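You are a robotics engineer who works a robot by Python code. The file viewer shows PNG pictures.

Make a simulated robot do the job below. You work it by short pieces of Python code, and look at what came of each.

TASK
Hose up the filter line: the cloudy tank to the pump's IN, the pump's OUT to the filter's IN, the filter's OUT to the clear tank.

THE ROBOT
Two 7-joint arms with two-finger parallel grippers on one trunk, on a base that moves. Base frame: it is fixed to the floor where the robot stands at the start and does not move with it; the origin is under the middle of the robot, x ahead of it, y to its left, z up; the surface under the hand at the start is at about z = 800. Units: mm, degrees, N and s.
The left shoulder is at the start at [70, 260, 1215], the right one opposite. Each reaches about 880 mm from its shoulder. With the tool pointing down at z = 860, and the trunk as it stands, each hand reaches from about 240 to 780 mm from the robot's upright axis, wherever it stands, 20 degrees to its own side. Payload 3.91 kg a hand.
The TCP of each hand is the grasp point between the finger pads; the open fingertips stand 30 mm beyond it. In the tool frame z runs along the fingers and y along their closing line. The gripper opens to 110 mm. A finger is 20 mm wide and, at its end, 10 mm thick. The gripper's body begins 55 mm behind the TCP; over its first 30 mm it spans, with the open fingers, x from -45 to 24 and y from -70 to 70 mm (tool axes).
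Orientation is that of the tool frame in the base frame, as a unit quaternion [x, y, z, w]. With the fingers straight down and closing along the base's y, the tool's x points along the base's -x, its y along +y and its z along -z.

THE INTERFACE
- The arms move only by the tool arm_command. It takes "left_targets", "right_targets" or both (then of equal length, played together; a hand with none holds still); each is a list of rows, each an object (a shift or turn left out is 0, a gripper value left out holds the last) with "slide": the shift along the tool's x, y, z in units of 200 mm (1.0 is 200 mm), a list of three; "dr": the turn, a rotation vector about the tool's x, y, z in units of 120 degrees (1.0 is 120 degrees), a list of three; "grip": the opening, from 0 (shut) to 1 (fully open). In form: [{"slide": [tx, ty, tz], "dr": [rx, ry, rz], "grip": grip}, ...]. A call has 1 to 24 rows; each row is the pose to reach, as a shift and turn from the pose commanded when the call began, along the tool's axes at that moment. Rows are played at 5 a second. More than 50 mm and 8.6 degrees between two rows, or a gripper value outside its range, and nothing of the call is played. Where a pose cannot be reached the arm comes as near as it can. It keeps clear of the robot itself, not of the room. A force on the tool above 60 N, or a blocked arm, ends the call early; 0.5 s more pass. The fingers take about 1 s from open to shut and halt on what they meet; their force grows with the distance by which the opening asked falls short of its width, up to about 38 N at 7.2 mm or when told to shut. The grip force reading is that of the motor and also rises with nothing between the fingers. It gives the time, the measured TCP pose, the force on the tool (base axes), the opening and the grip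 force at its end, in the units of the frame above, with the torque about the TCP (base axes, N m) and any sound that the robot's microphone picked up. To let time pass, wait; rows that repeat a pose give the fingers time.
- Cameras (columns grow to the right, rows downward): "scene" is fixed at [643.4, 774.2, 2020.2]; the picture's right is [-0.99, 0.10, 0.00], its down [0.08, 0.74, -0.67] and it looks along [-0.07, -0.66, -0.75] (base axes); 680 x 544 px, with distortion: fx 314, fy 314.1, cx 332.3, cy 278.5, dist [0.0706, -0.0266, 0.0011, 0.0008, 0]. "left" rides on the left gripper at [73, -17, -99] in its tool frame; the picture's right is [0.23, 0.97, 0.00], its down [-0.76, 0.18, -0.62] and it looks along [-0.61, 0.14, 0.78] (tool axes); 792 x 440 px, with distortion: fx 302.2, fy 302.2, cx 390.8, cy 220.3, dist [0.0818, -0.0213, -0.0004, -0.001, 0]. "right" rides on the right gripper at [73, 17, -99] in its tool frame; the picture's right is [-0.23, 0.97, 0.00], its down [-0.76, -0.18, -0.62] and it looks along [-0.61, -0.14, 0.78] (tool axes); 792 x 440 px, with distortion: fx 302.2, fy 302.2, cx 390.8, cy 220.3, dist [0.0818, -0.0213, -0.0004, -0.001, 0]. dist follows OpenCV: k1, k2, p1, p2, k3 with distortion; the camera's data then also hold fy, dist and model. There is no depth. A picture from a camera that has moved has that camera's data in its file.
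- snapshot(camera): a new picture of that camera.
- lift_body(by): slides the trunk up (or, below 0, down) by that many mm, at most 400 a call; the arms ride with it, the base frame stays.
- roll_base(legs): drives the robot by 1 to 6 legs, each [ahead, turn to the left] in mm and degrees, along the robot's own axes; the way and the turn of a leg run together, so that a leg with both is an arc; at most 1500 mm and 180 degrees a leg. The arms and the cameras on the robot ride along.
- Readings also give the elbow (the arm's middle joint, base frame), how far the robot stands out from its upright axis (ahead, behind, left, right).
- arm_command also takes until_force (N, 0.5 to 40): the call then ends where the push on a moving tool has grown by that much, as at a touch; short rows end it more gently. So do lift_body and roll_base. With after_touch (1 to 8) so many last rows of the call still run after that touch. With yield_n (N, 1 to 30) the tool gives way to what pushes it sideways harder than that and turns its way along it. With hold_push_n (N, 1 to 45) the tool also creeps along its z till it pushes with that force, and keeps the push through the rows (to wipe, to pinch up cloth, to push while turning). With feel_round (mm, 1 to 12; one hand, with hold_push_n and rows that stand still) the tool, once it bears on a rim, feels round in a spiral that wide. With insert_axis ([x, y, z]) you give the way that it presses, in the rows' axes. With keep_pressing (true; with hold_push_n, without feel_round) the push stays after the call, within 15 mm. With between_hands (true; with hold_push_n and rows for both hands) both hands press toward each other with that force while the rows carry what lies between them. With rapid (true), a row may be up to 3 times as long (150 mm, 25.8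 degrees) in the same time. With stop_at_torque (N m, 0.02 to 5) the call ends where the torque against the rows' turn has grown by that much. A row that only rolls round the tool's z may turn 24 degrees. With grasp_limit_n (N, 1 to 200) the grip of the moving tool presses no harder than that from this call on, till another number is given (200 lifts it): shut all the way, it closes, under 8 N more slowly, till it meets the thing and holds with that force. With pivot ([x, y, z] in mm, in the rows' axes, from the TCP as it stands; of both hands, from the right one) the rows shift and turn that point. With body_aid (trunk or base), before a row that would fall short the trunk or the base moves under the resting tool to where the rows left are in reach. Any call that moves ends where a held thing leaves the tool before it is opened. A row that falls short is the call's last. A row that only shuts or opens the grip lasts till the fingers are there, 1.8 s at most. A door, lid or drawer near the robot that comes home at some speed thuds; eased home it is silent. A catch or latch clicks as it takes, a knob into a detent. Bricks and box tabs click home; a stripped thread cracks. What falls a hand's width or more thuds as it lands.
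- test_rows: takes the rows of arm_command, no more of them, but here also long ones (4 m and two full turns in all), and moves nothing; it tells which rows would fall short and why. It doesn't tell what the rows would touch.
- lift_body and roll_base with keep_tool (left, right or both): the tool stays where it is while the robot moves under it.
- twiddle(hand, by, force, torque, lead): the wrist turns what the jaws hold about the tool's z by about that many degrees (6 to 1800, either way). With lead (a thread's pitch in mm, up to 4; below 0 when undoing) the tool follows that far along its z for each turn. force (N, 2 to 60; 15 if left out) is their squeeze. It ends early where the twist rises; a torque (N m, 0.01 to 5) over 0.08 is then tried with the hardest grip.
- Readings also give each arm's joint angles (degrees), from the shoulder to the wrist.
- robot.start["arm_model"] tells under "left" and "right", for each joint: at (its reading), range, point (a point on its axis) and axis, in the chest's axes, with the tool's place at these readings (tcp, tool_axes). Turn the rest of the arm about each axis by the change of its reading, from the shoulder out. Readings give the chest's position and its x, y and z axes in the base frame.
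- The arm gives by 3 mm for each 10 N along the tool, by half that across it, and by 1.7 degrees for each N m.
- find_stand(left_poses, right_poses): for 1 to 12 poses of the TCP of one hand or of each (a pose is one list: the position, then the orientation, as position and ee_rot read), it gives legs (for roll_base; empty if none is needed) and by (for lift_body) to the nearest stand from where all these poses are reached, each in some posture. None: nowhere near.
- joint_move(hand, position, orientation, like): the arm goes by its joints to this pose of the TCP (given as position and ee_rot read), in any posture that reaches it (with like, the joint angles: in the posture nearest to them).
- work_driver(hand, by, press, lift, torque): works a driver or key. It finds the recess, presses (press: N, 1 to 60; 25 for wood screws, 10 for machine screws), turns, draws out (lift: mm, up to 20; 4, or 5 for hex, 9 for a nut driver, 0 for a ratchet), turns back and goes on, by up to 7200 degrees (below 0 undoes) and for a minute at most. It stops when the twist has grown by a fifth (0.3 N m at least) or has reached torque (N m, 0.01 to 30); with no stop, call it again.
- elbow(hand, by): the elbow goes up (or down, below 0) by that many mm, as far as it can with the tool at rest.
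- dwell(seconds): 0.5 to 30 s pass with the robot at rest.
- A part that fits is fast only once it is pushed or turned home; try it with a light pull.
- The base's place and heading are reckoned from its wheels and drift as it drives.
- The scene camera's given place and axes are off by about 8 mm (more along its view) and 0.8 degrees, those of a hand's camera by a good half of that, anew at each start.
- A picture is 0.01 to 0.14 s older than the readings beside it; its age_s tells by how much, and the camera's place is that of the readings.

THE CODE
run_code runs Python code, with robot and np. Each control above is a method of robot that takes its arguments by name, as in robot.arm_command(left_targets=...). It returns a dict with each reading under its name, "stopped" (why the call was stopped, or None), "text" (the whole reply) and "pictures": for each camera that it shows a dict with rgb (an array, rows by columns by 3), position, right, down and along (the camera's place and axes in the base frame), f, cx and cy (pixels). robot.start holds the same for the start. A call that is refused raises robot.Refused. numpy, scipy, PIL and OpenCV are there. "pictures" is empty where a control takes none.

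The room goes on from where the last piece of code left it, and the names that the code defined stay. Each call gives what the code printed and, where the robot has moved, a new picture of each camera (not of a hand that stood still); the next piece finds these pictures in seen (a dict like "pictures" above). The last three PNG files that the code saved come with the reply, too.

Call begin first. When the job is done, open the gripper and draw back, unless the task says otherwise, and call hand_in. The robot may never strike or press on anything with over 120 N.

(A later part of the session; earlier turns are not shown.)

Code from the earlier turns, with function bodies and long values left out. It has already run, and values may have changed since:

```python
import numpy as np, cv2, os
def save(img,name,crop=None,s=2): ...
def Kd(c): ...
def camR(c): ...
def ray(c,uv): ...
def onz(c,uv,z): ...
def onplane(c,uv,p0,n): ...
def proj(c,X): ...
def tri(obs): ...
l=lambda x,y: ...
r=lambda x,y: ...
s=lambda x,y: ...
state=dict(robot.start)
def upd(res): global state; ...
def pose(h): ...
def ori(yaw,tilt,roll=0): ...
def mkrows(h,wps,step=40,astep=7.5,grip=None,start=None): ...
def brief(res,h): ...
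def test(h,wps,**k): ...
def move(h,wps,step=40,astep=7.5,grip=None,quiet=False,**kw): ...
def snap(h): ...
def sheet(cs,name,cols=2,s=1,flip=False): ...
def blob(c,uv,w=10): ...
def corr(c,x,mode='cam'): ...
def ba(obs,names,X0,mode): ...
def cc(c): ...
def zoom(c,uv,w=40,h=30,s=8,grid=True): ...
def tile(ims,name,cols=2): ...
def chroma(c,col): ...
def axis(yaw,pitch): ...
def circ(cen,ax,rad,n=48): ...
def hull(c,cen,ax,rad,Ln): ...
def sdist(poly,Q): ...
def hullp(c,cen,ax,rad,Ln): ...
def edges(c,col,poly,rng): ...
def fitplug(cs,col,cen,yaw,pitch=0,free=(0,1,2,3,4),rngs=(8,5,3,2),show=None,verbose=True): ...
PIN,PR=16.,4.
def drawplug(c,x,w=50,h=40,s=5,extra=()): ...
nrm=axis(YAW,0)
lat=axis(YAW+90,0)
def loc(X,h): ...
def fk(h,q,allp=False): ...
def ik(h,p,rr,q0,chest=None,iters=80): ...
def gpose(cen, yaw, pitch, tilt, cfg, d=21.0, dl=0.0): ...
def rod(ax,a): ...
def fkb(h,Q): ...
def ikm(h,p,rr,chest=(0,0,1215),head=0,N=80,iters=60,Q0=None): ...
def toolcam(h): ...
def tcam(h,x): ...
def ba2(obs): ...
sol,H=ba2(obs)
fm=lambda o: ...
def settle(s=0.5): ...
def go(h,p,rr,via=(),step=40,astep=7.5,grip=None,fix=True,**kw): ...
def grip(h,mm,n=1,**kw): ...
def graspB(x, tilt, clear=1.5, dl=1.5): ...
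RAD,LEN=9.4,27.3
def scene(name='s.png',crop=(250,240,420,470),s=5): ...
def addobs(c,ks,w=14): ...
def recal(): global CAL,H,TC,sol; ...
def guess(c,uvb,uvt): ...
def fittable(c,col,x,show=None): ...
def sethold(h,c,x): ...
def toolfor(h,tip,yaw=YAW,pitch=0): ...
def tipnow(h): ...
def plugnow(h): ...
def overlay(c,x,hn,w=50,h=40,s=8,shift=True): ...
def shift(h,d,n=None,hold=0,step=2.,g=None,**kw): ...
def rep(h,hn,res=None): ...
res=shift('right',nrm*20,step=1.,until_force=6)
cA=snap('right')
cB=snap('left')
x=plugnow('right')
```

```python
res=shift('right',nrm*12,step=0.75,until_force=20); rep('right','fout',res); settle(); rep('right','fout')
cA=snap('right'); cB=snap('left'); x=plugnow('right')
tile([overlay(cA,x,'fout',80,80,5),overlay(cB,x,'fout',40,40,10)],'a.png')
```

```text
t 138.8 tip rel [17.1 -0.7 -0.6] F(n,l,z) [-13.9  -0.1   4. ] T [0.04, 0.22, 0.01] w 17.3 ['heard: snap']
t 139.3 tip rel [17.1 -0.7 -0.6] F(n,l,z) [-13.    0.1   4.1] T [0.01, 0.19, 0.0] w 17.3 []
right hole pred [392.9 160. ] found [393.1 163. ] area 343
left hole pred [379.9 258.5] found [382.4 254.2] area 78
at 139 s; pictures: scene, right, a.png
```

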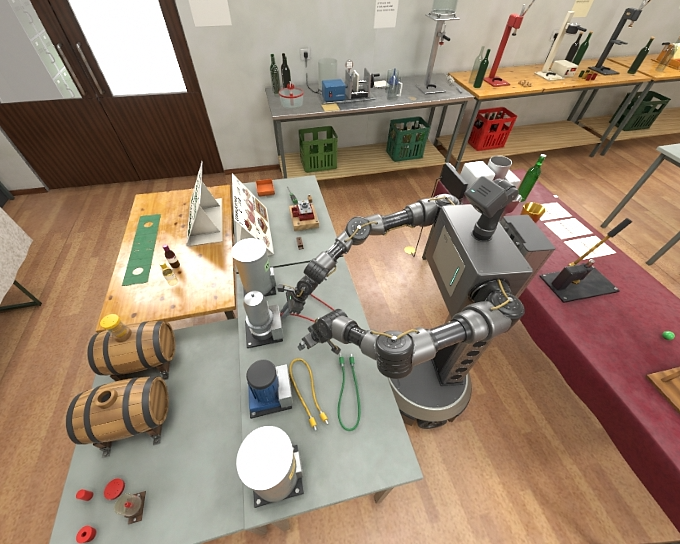

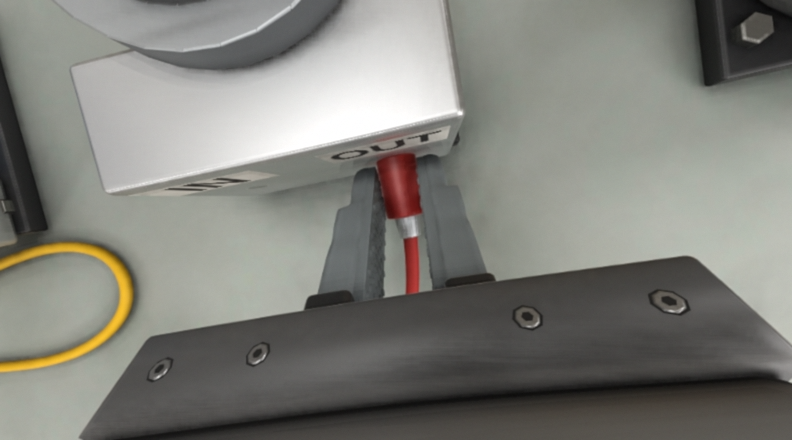

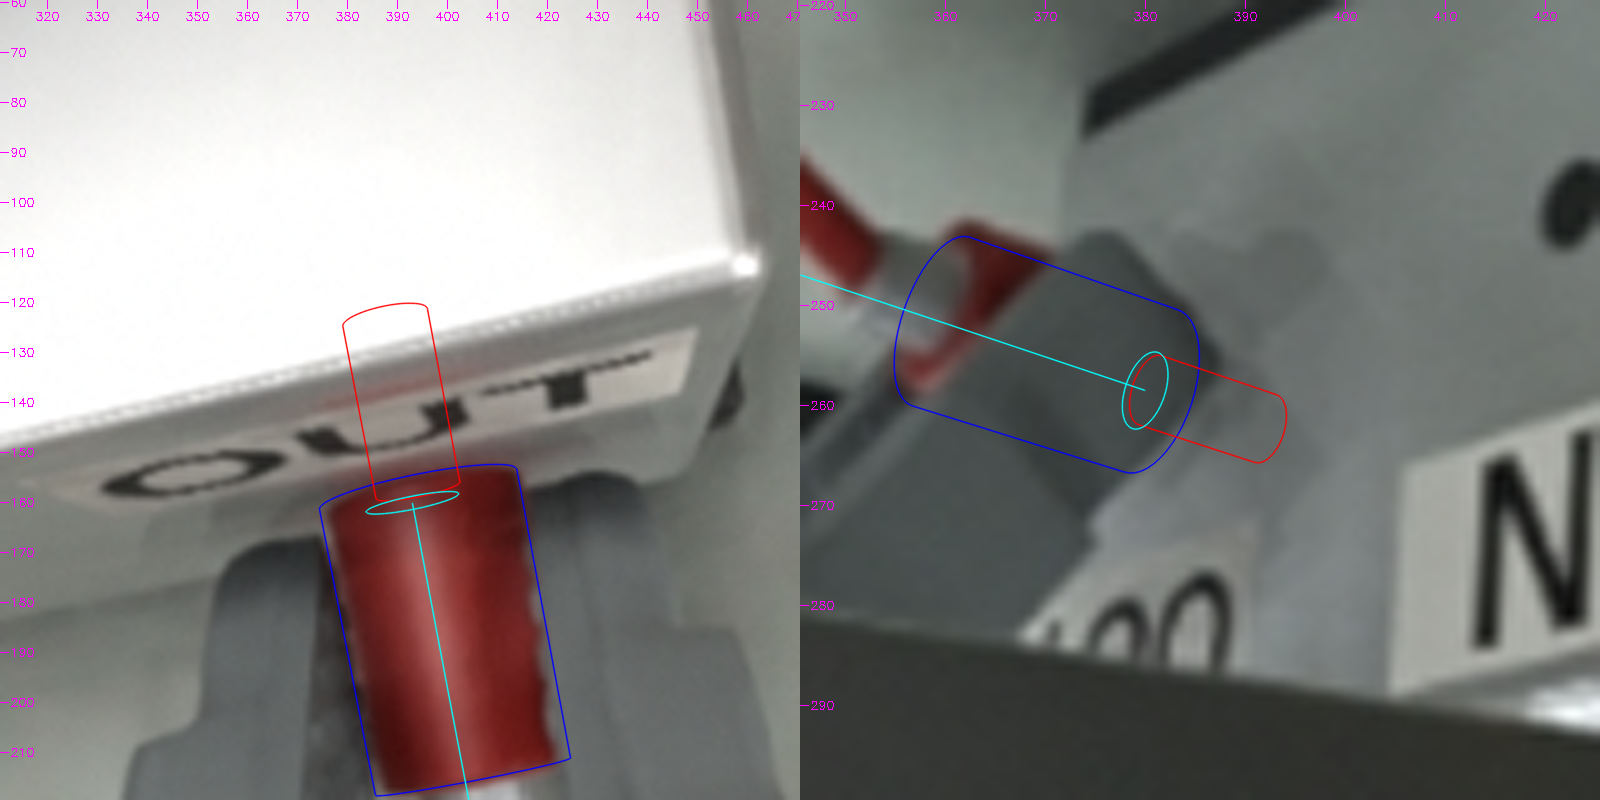

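```python
def pulltest(h,hn,lim=3.5,maxd=11):
    d=0
    while d<maxd:
        F=np.array(state[h+'_ft_force'])@nrm
        s=2.5 if F<-7 else 1.0
        res=shift(h,-nrm*s,n=1,hold=3); d+=s; rep(h,hn,res)
        if np.array(res[h+'_ft_force'])@nrm>lim: break
    return d
d=pulltest('right','fout'); print(d)
```

```text
t 140.2 tip rel [17.1 -0.5 -0.4] F(n,l,z) [-6.9  1.   4.1] T [0.01, 0.13, -0.01] w 17.3 []
t 141.1 tip rel [17.  -0.6 -0.6] F(n,l,z) [-3.9  0.6  2.7] T [0.0, 0.07, 0.05] w 17.3 []
t 142.0 tip rel [17.  -0.6 -0.6] F(n,l,z) [-4.   0.6  4. ] T [0.04, 0.03, 0.03] w 17.3 []
t 142.9 tip rel [17.1 -0.6 -0.5] F(n,l,z) [-1.9  1.2  2.9] T [0.01, 0.0, -0.02] w 17.3 []
t 143.8 tip rel [17.  -0.8 -0.5] F(n,l,z) [2.6 0.9 2.9] T [0.01, -0.08, 0.03] w 17.3 []
t 144.7 tip rel [16.9 -0.6 -0.5] F(n,l,z) [5.8 2.  1.9] T [0.09, -0.15, 0.13] w 17.3 []
7.5
at 145 s; pictures: scene
```

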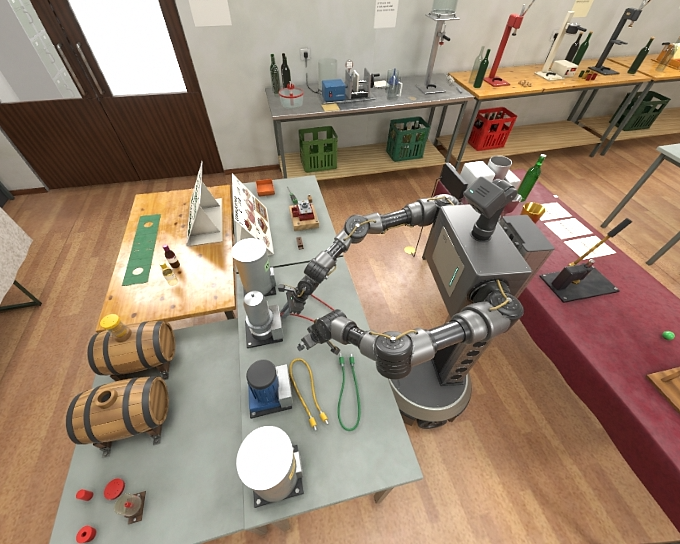

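```python
def release(h,hn,back=60):
    F=np.array(state[h+'_ft_force']); 
    res=shift(h,nrm*(F@nrm)*0.3+np.array([0,0,F[2]*0.2])+lat*(F@lat)*0.15,n=1,hold=2); rep(h,hn,res)
    grip(h,32); settle()
    p0,r0=pose(h); go(h,p0+np.array([0,0,back*0.85])-nrm*back*0.55,r0,step=10,fix=False)
release('right','fout')
cA=snap('right'); cB=snap('left'); scene(); tile([zoom(cB,(350,245),80,50,8)[0]],'a.png',1)
```

```text
t 145.4 tip rel [16.9 -0.6 -0.4] F(n,l,z) [-0.1  1.9  0.9] T [0.07, -0.08, 0.13] w 17.3 []
right t 146.3 pos [762.6, -47.3, 871.7] F [0.2, 0.7, 0.5] T [-0.01, 0.03, -0.01] w 32.3 gf 0.1 stop None
    ["right joints allow a turn about the tool's z of: [360.0, -150.0]"]
right t 149.1 at [729.7 -50.3 922.4] err [-0.3  0.9 -0.4] 0.16 F [0.4, -0.6, 0.4] w 32.3 q [95, 2, -119, 64, -48, -13, -32] elb [450.8, -243.3, 1230.3]
at 149 s; pictures: scene, right, s.png, a.png
```

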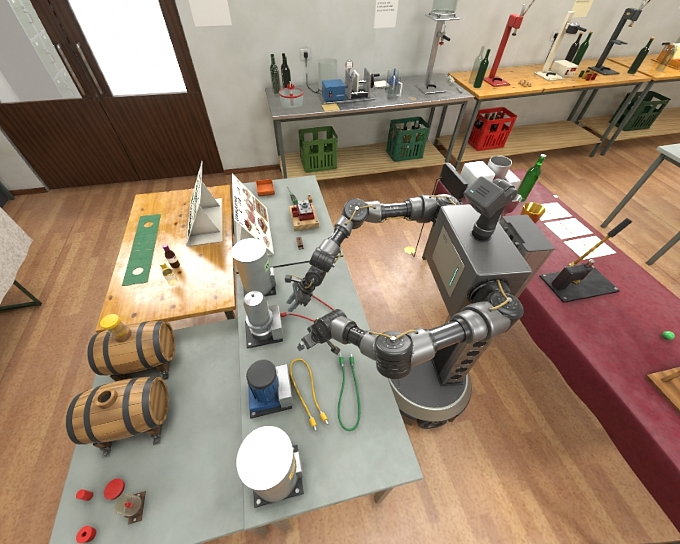

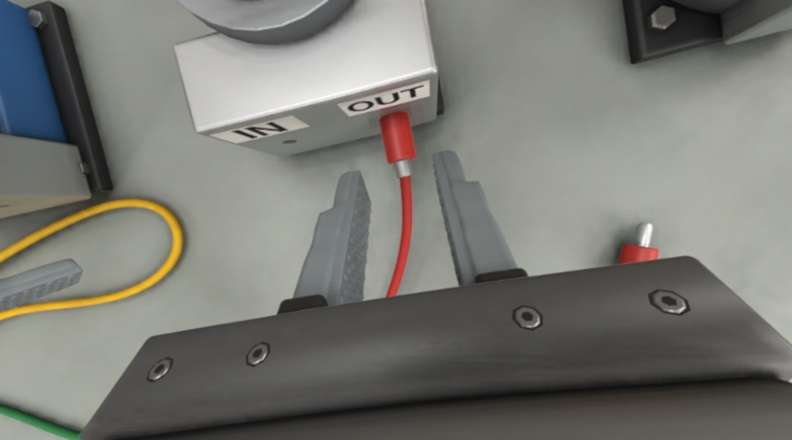

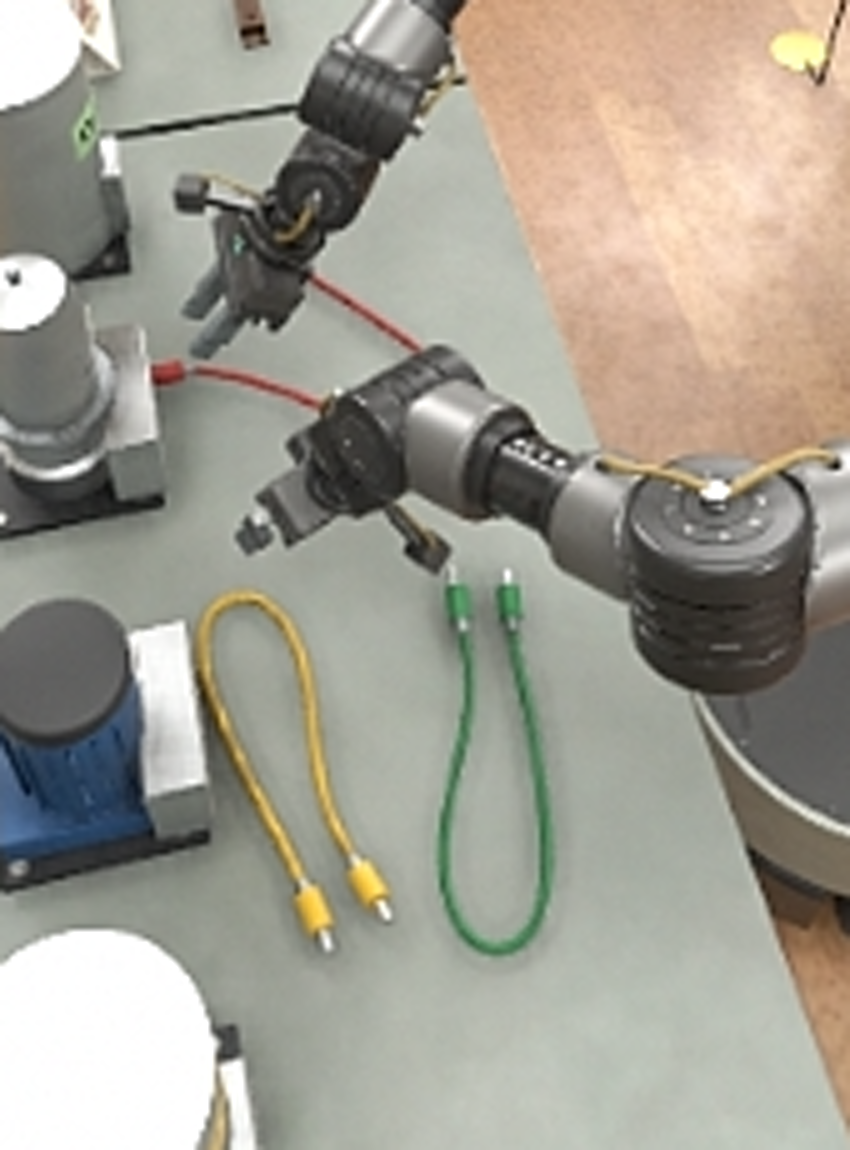

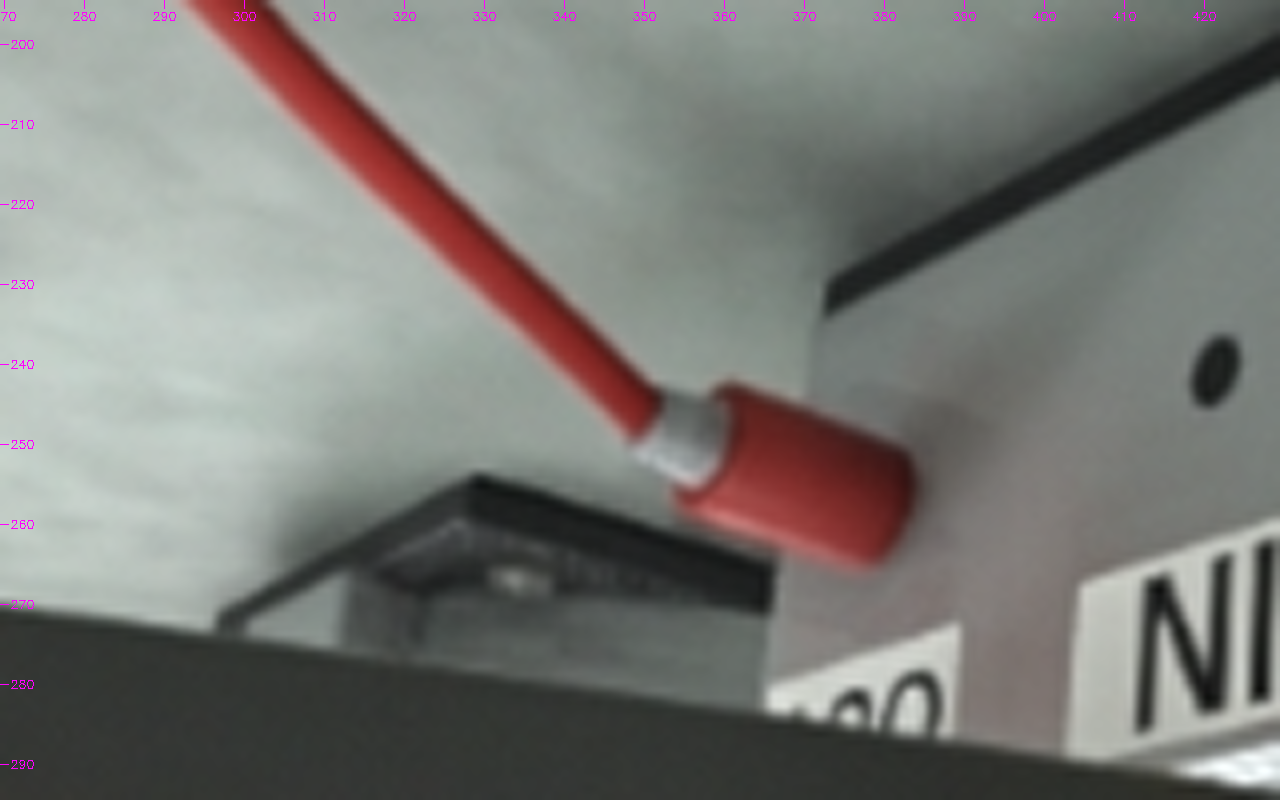

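```python
a,yw=guess(cc(cA),(637,262),(645,224)); print(a,yw)
p,rr=graspB(np.r_[a,yw,2],37)
go('right',p+[0,0,45],rr,via=[(np.array([700,-120,925.]),None)],grip=36/110,step=25)
c=snap('right'); R2=fittable(cc(c),'r',fitplug([cc(c)],'r',a,yw,2,free=(0,1,3),rngs=(12,8,5,3)),'a.png')
```

```text
[ 683.6 -197.6  811. ] -8.880030354595126
pad on axis from -11.5 to 8.25 plug centre in tool [-0.5  0.  25.2]
right t 152.8 at [ 669.3 -194.7  876. ] err [ 0.3  0.6 -0.5] 0.41 F [0.1, 0.3, -0.4] w 36.3 q [94, 19, -121, 88, -52, -31, -14] elb [436.8, -356.9, 1217.0]
plug [680.9, -197.8, 811.0, -13.0, 2.0, 9.4, 27.3] med 0.25 n [102]
plug [680.9, -197.7, 809.7, -13.0, 1.2, 9.4, 27.3] med 0.24 n [101]
at 153 s; pictures: scene, right, a.png
```

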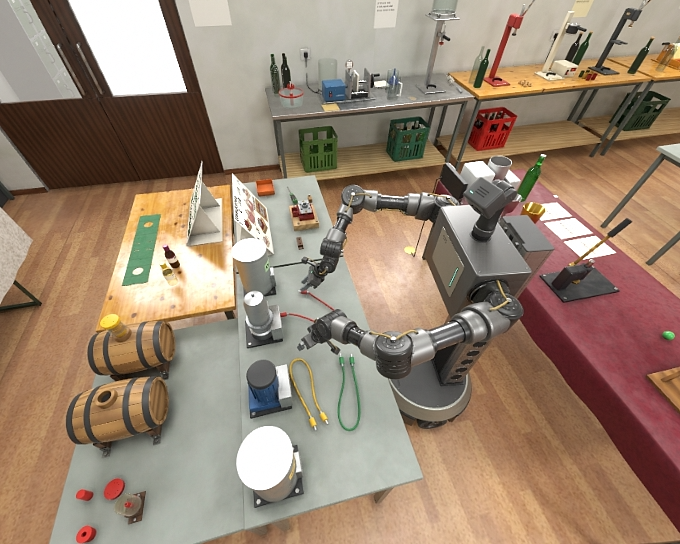

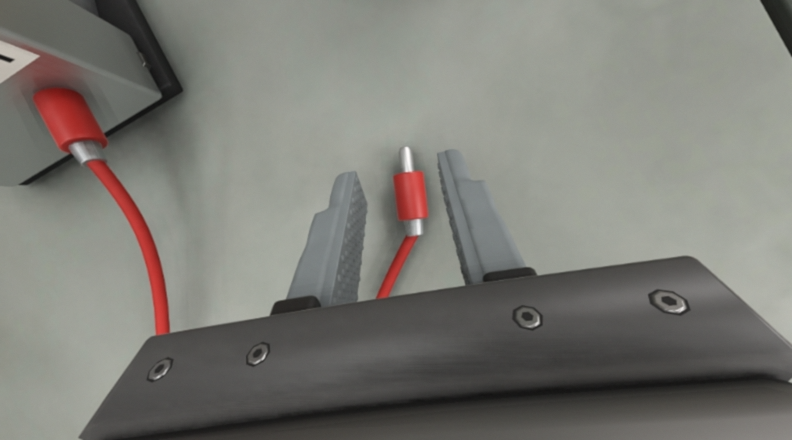

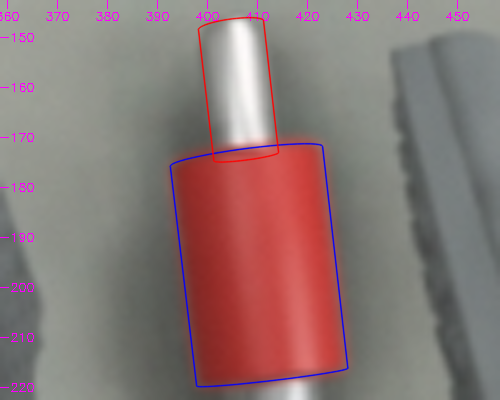

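```python
def pick(h,col,x,a=38):
    p,rr=graspB(x,a+max(0,x[4]),clear=1.2,dl=2.2)
    go(h,p+[0,0,14],rr)
    res=go(h,p,rr,step=3,until_force=5,fix=False)
    c=snap(h); x=fittable(cc(c),col,x,'a.png'); q=c['tr'].inv().apply(x[:3]-c['tp']); print('in tool',q)
    assert abs(q[1])<3.5 and q[2]<28.5 and abs(q[0])<5,q
    grip(h,0); settle(); brief(state,h); sethold(h,c,x)
    return x
R2=pick('right','r',R2)
p0,r0=pose('right')
p1,r1=toolfor('right',H['clr']-nrm*70); p2,r2=toolfor('right',H['clr']-nrm*25)
test('right',[(p0+[0,0,35],r0),(p1,r1),(p2,r2),(p2+nrm*48,r2)])
go('right',p2,r2,via=[(p0+[0,0,35],r0),(p1,r1)],step=12,astep=4)
test('left',[((630,60,940),ori(-65,20)),((650,0,930),ori(-62,20))])
scene()
```

```text
pad on axis from -10.75 to 6.5 plug centre in tool [-1.5  0.  25.9]
right t 154.1 at [ 666.7 -194.7  844. ] err [ 0.6 -0.4 -0.8] 0.56 F [-0.1, 0.3, 0.1] w 36.3 q [90, 17, -122, 85, -52, -37, -10] elb [442.9, -344.0, 1192.2]
right t 155.9 at [ 666.6 -193.8  832.3] err [0.5 0.5 1.5] 0.36 F [0.7, -0.1, 0.2] w 36.3 q [88, 16, -122, 84, -50, -37, -11] elb [440.5, -342.6, 1180.7]
plug [680.7, -197.2, 809.4, -12.9, -0.3, 9.4, 27.3] med 0.06 n [132]
in tool [-3.3 -0.  26.9]
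right t 156.7 pos [666.8, -193.8, 832.1] F [-0.2, 0.4, 0.2] T [0.02, -0.02, -0.04] w 17.5 gf 37.7 stop None
    ["right joints allow a turn about the tool's z of: [360.0, -170.0]"]
right t 157.2 pos [666.8, -193.9, 832.1] F [0.4, 0.1, -0.3] T [0.05, 0.05, 0.02] w 17.5 gf 38.0 stop None
held [-3.3  0.  26.9] tilt 39.6192630118298
every row is in reach
right t 161.4 at [ 748.8 -279.5  874.5] err [-0.8 -0.6  0.4] 0.31 F [-0.5, 0.4, -0.5] w 17.5 q [89, 29, -120, 71, -29, -15, -55] elb [410.5, -423.3, 1193.5]
every row is in reach
at 161 s; pictures: scene, right, a.png, s.png
```

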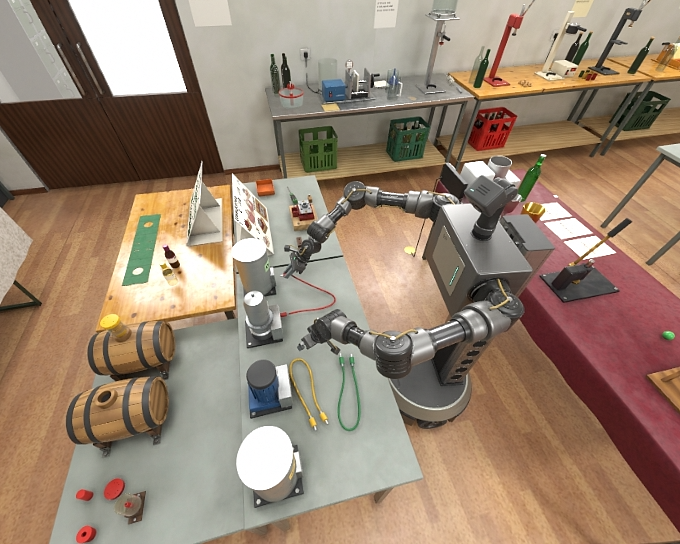

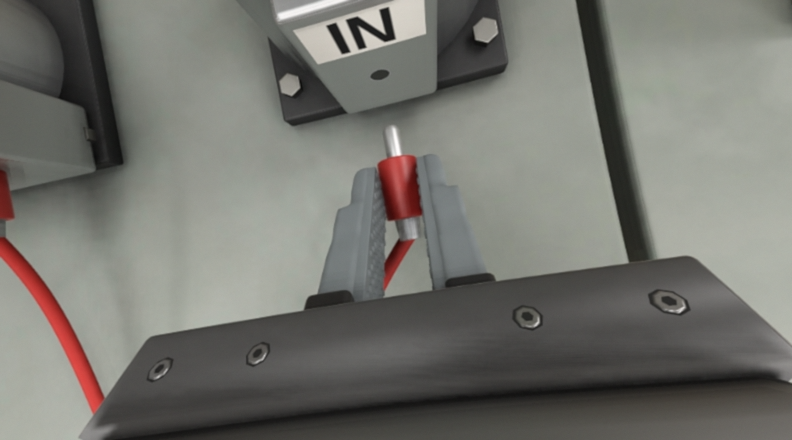

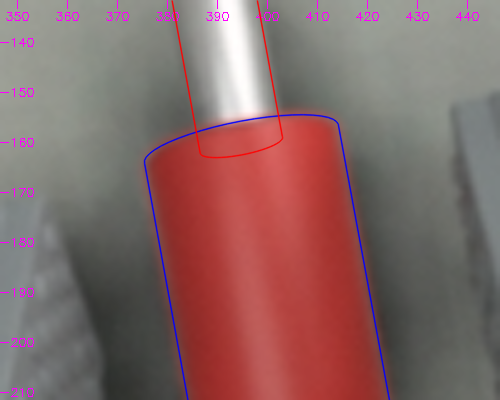

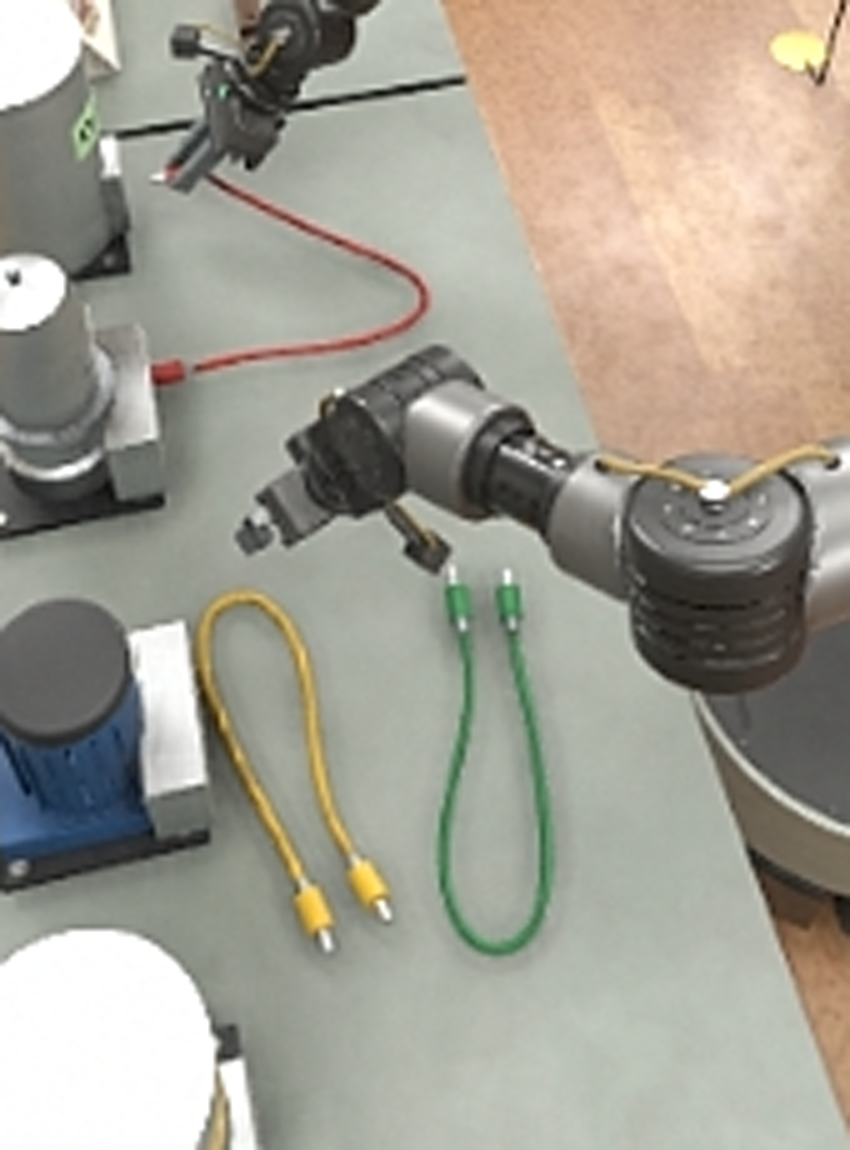

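```python
test('left',[((665,0,925),ori(-66,33))])
go('left',np.array([665,0,925.]),ori(-66,33),fix=False,step=25)
go('right',*toolfor('right',H['clr']-nrm*8),step=5)
rep('right','clr')
cA=snap('right'); cB=snap('left'); x=plugnow('right')
tile([overlay(cA,x,'clr',80,80,5),overlay(cB,x,'clr',40,40,10)],'a.png')
```

```text
every row is in reach
left t 163.8 at [664.5   3.3 924.3] err [-0.5  3.3 -0.7] 0.34 F [0.1, -0.3, 0.9] w 109.9 q [89, 10, -108, 68, -40, 9, 88] elb [445.3, 298.7, 1213.6]
right t 165.4 at [ 765.7 -276.8  874.4] err [-0.8 -0.   0.3] 0.06 F [0.6, 0.4, -0.5] w 17.5 q [87, 26, -120, 64, -28, -12, -56] elb [422.6, -403.6, 1195.0]
t 165.4 tip rel [-8.8  0.1  0.3] F(n,l,z) [ 0.6  0.3 -0.5] T [-0.02, 0.02, 0.01] w 17.5 []
right hole pred [387.5 110.4] found [388.8 109.9] area 104
left hole pred [373.8 238.9] found [374.9 237.3] area 14
at 165 s; pictures: scene, right, left, a.png
```

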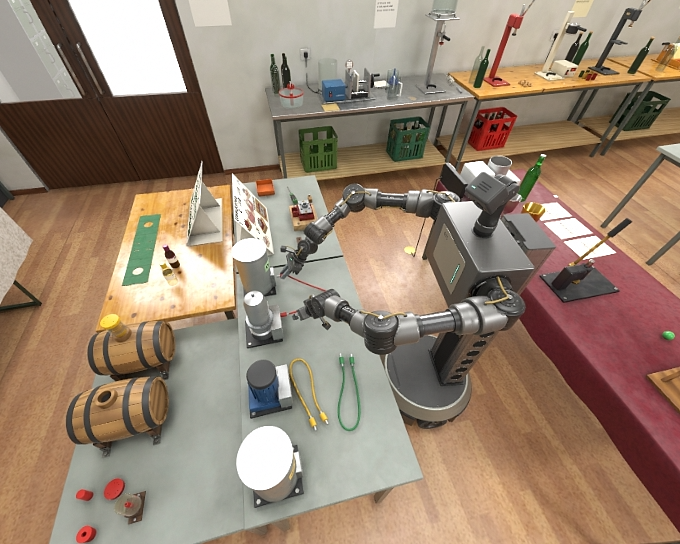

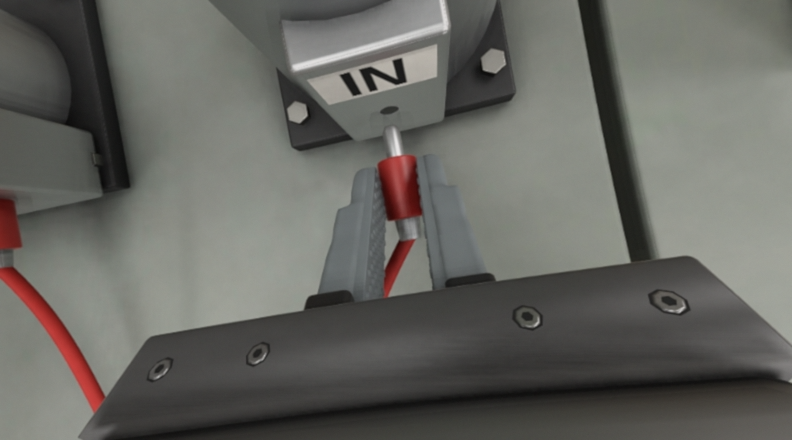

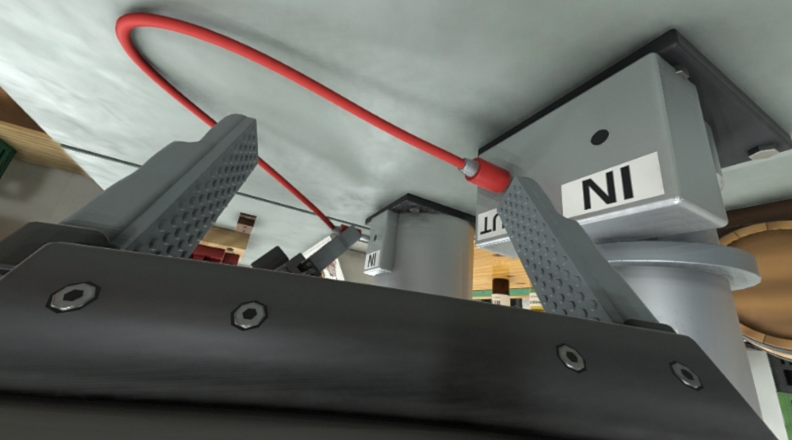

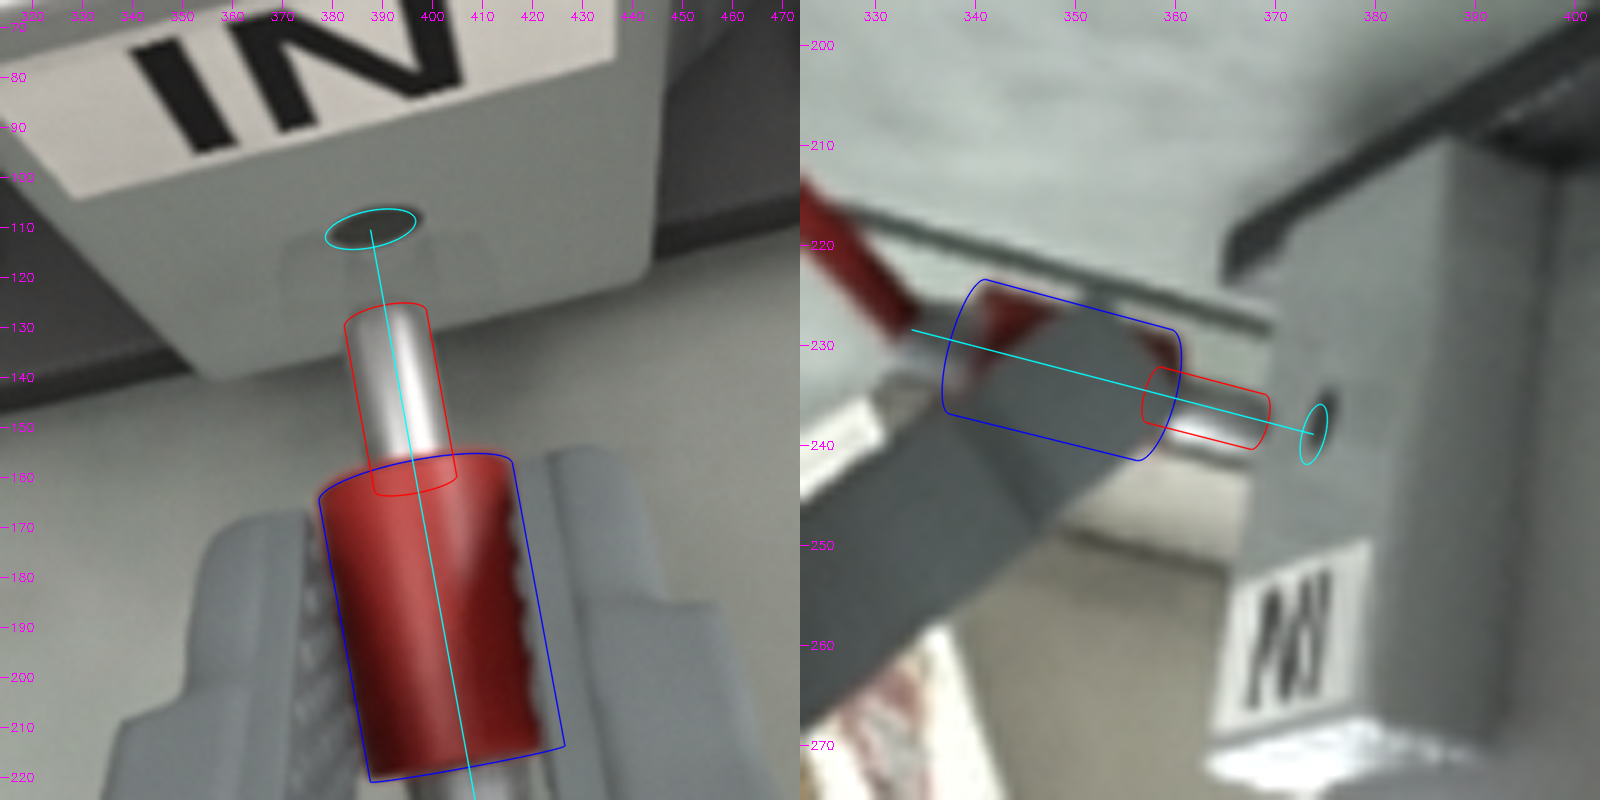

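```python
shift('right',np.array([0,0,-2.6])-lat*0.5+nrm*4,n=3,hold=2); settle(); rep('right','clr')
cA=snap('right'); cB=snap('left'); x=plugnow('right')
tile([overlay(cA,x,'clr',80,80,5),overlay(cB,x,'clr',25,25,16)],'a.png')
```

```text
t 166.9 tip rel [-4.6 -1.4 -3.3] F(n,l,z) [-0.9 -0.6  0.2] T [-0.02, 0.0, -0.01] w 17.5 []
right hole pred [385.2 115.7] found [386.7 115.5] area 96
left hole pred [373.8 238.8] found [374.8 237.3] area 14
at 167 s; pictures: scene, right, a.png
```

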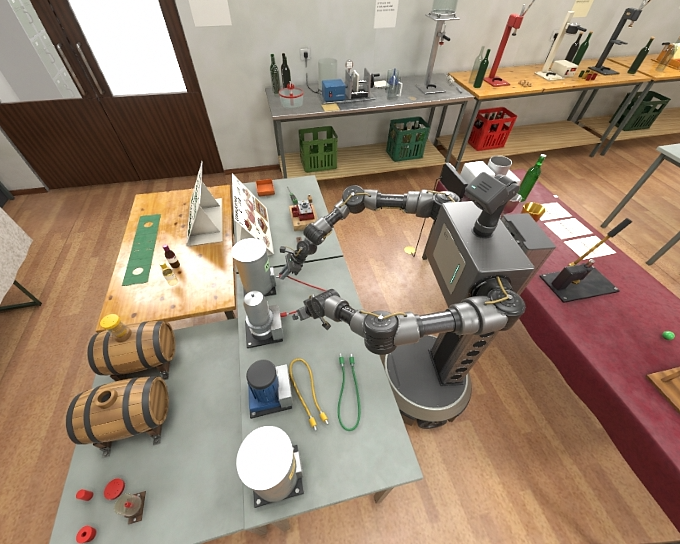

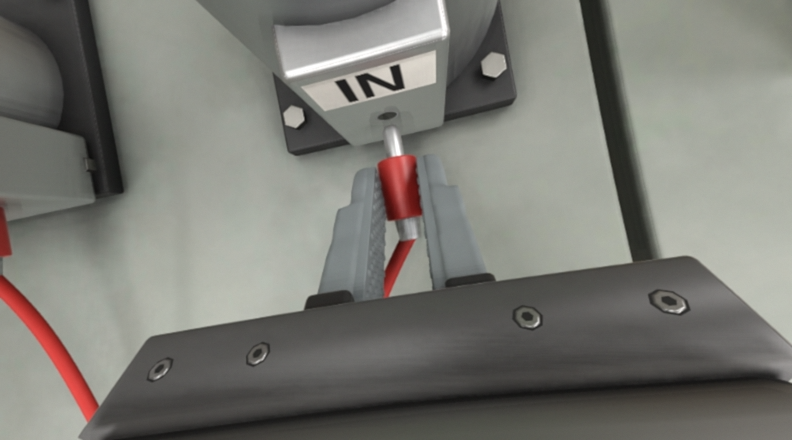

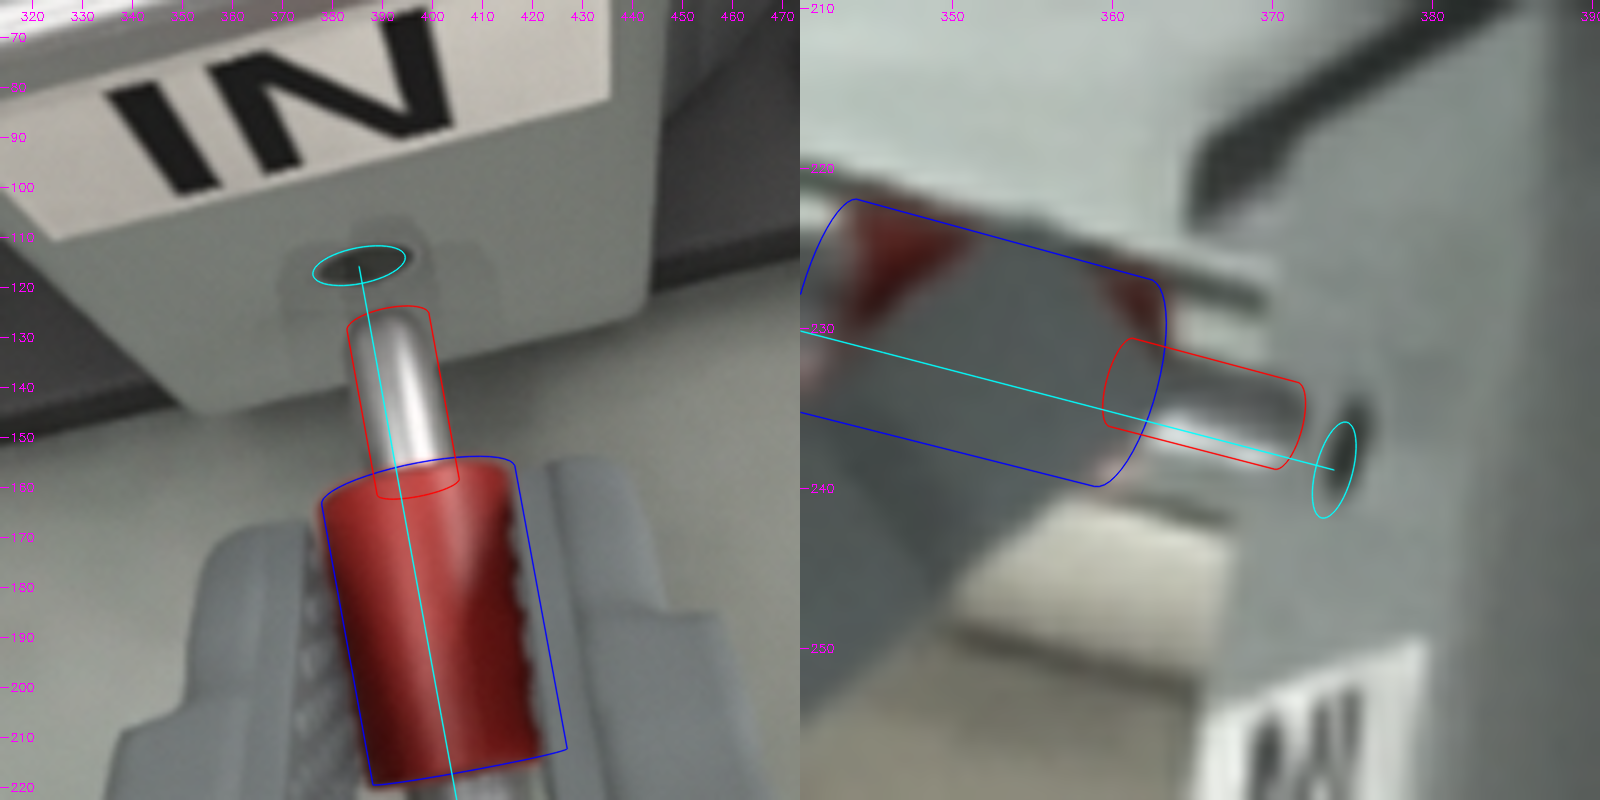

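```python
def insert(h,hn,d0=np.zeros(3)):
    dist=-loc(tipnow(h),hn)[0]+17
    res=shift(h,nrm*dist+d0,n=min(24,int(dist)),until_force=6); rep(h,hn,res); settle(); rep(h,hn)
    dep=loc(tipnow(h),hn)[0]
    if dep<6: print('not in'); return False
    res=shift(h,nrm*(17-dep+5.5),step=0.75,until_force=20); rep(h,hn,res); sn='snap' in res['text']; settle(); rep(h,hn)
    return sn
shift('right',lat*0.5,n=1,hold=1)
ok=insert('right','clr'); print(ok)
cA=snap('right'); cB=snap('left'); x=plugnow('right')
tile([overlay(cA,x,'clr',80,80,5),overlay(cB,x,'clr',25,25,16)],'a.png')
```

```text
t 170.9 tip rel [ 7.2  0.7 -4.1] F(n,l,z) [ 1.2 -1.1  0.9] T [-0.01, -0.03, -0.02] w 17.5 ["stopped in row 15 (right hand): the force on the tool changed by as much as was asked; the commanded pose now lies on the row's line, as far along as the tool got"]
t 171.4 tip rel [ 7.3  0.6 -3.9] F(n,l,z) [ 1.1 -0.1  1.4] T [-0.01, -0.05, -0.01] w 17.5 []
t 175.8 tip rel [16.2  0.  -0.9] F(n,l,z) [-11.1   1.2   2.1] T [0.04, 0.2, 0.03] w 17.5 ['heard: snap']
t 176.3 tip rel [16.2  0.1 -0.9] F(n,l,z) [-11.5   1.5   1.9] T [0.01, 0.21, 0.05] w 17.5 []
True
right hole pred [393.9 161.9] found [391.8 162.5] area 326
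left hole pred [375.8 237.8] found [377.1 234.4] area 33
at 176 s; pictures: scene, right, a.png
```

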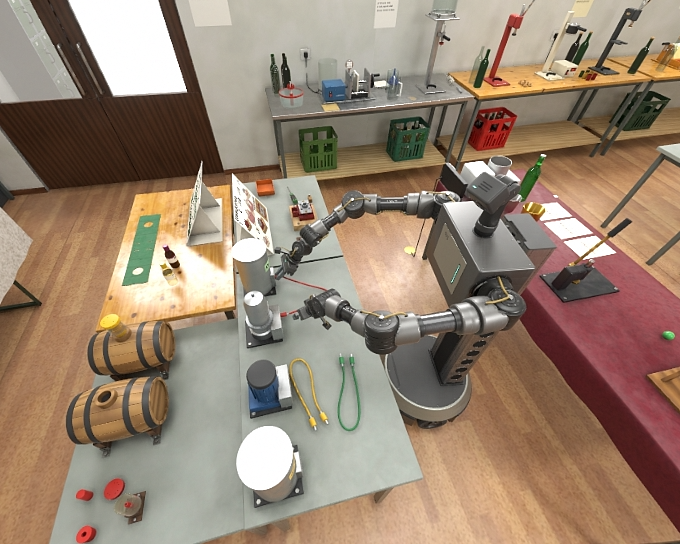

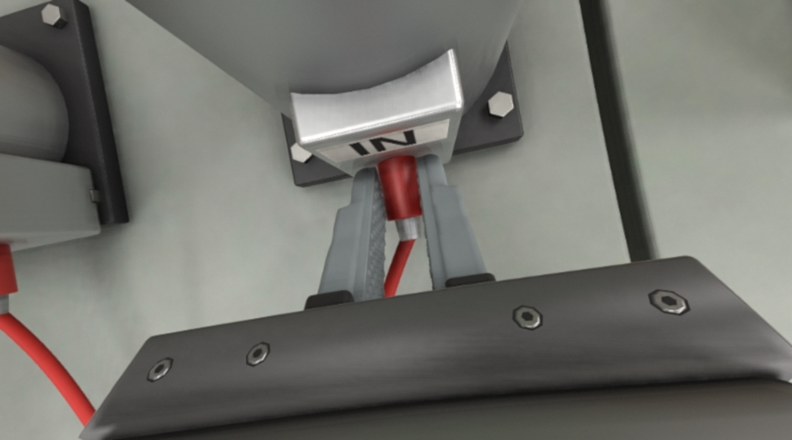

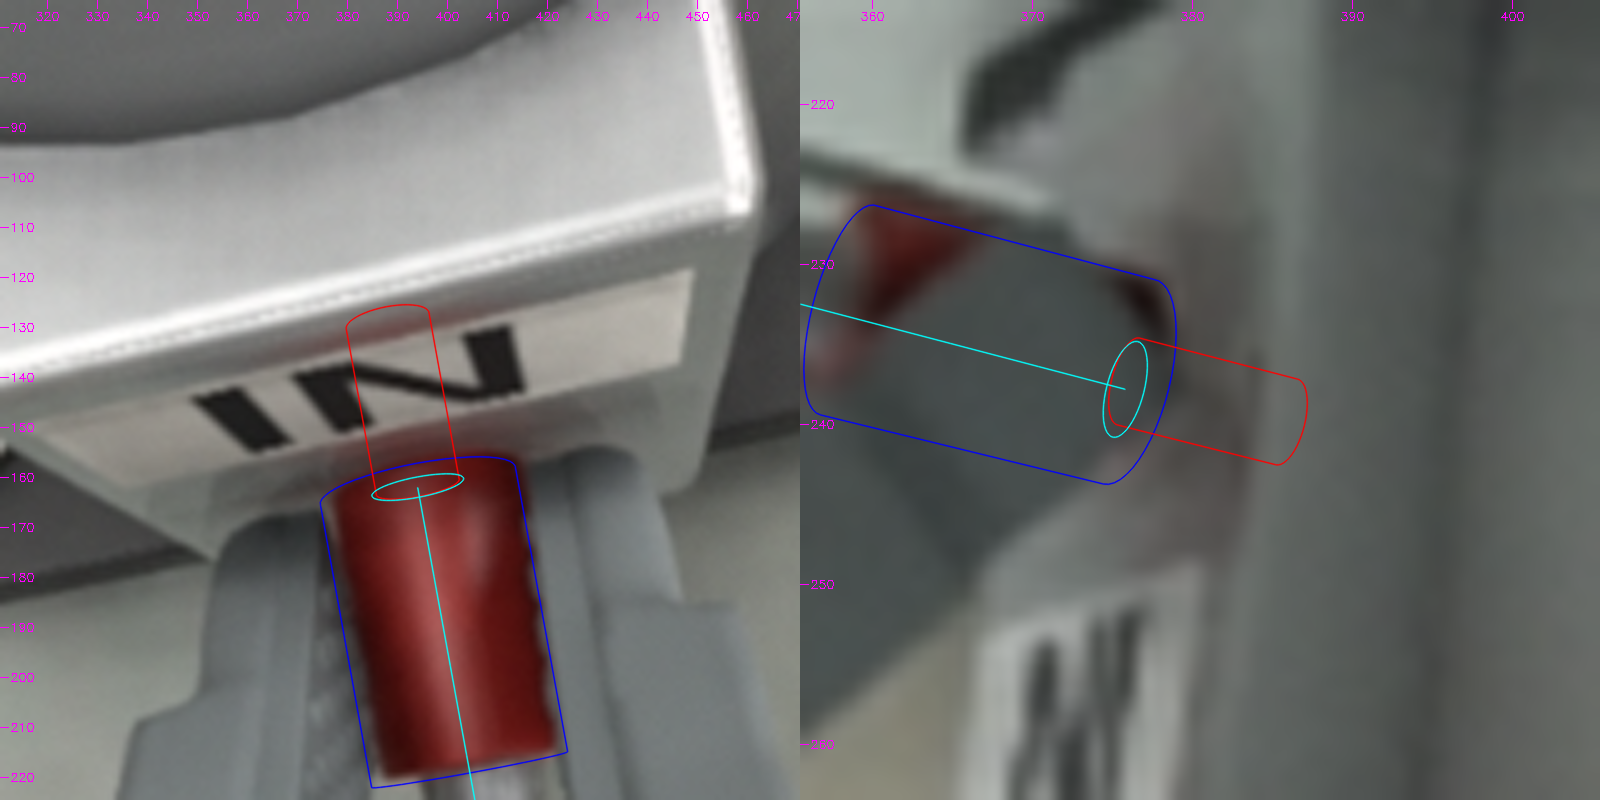

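```python
d=pulltest('right','clr',lim=3)
if loc(tipnow('right'),'clr')[0]>14.5:
    release('right','clr',back=80)
cA=snap('right'); cB=snap('left'); scene(); tile([zoom(cB,(365,235),50,35,10)[0]],'a.png',1)
```

```text
t 177.2 tip rel [16.1  0.2 -0.8] F(n,l,z) [-7.4  2.   0.9] T [-0.03, 0.14, 0.06] w 17.5 []
t 178.1 tip rel [16.2  0.1 -0.8] F(n,l,z) [-2.7  1.5  0.2] T [-0.02, 0.12, 0.02] w 17.5 []
t 179.0 tip rel [16.1  0.  -0.8] F(n,l,z) [-0.1 -1.   0.7] T [-0.01, 0.04, 0.01] w 17.5 []
t 179.9 tip rel [16.1 -0.  -0.8] F(n,l,z) [ 2.8 -0.6  0.9] T [-0.01, -0.03, 0.01] w 17.5 []
t 180.8 tip rel [16.1 -0.  -0.7] F(n,l,z) [ 4.3 -0.3  1.3] T [0.0, -0.12, 0.03] w 17.5 []
t 181.5 tip rel [16.1  0.  -0.7] F(n,l,z) [4.  1.3 0.7] T [0.03, -0.06, 0.06] w 17.5 []
right t 182.3 pos [790.5, -274.3, 871.6] F [0.1, -0.5, 1.0] T [-0.03, 0.01, -0.03] w 32.4 gf 0.1 stop None
    ["right joints allow a turn about the tool's z of: [360.0, -130.0]"]
right t 185.4 at [ 746.4 -278.7  940.3] err [-0.7  0.9  0.5] 0.16 F [0.1, -0.1, 0.4] w 32.4 q [94, 32, -117, 76, -35, -16, -53] elb [404.6, -435.6, 1237.6]
at 185 s; pictures: scene, right, s.png, a.png
```

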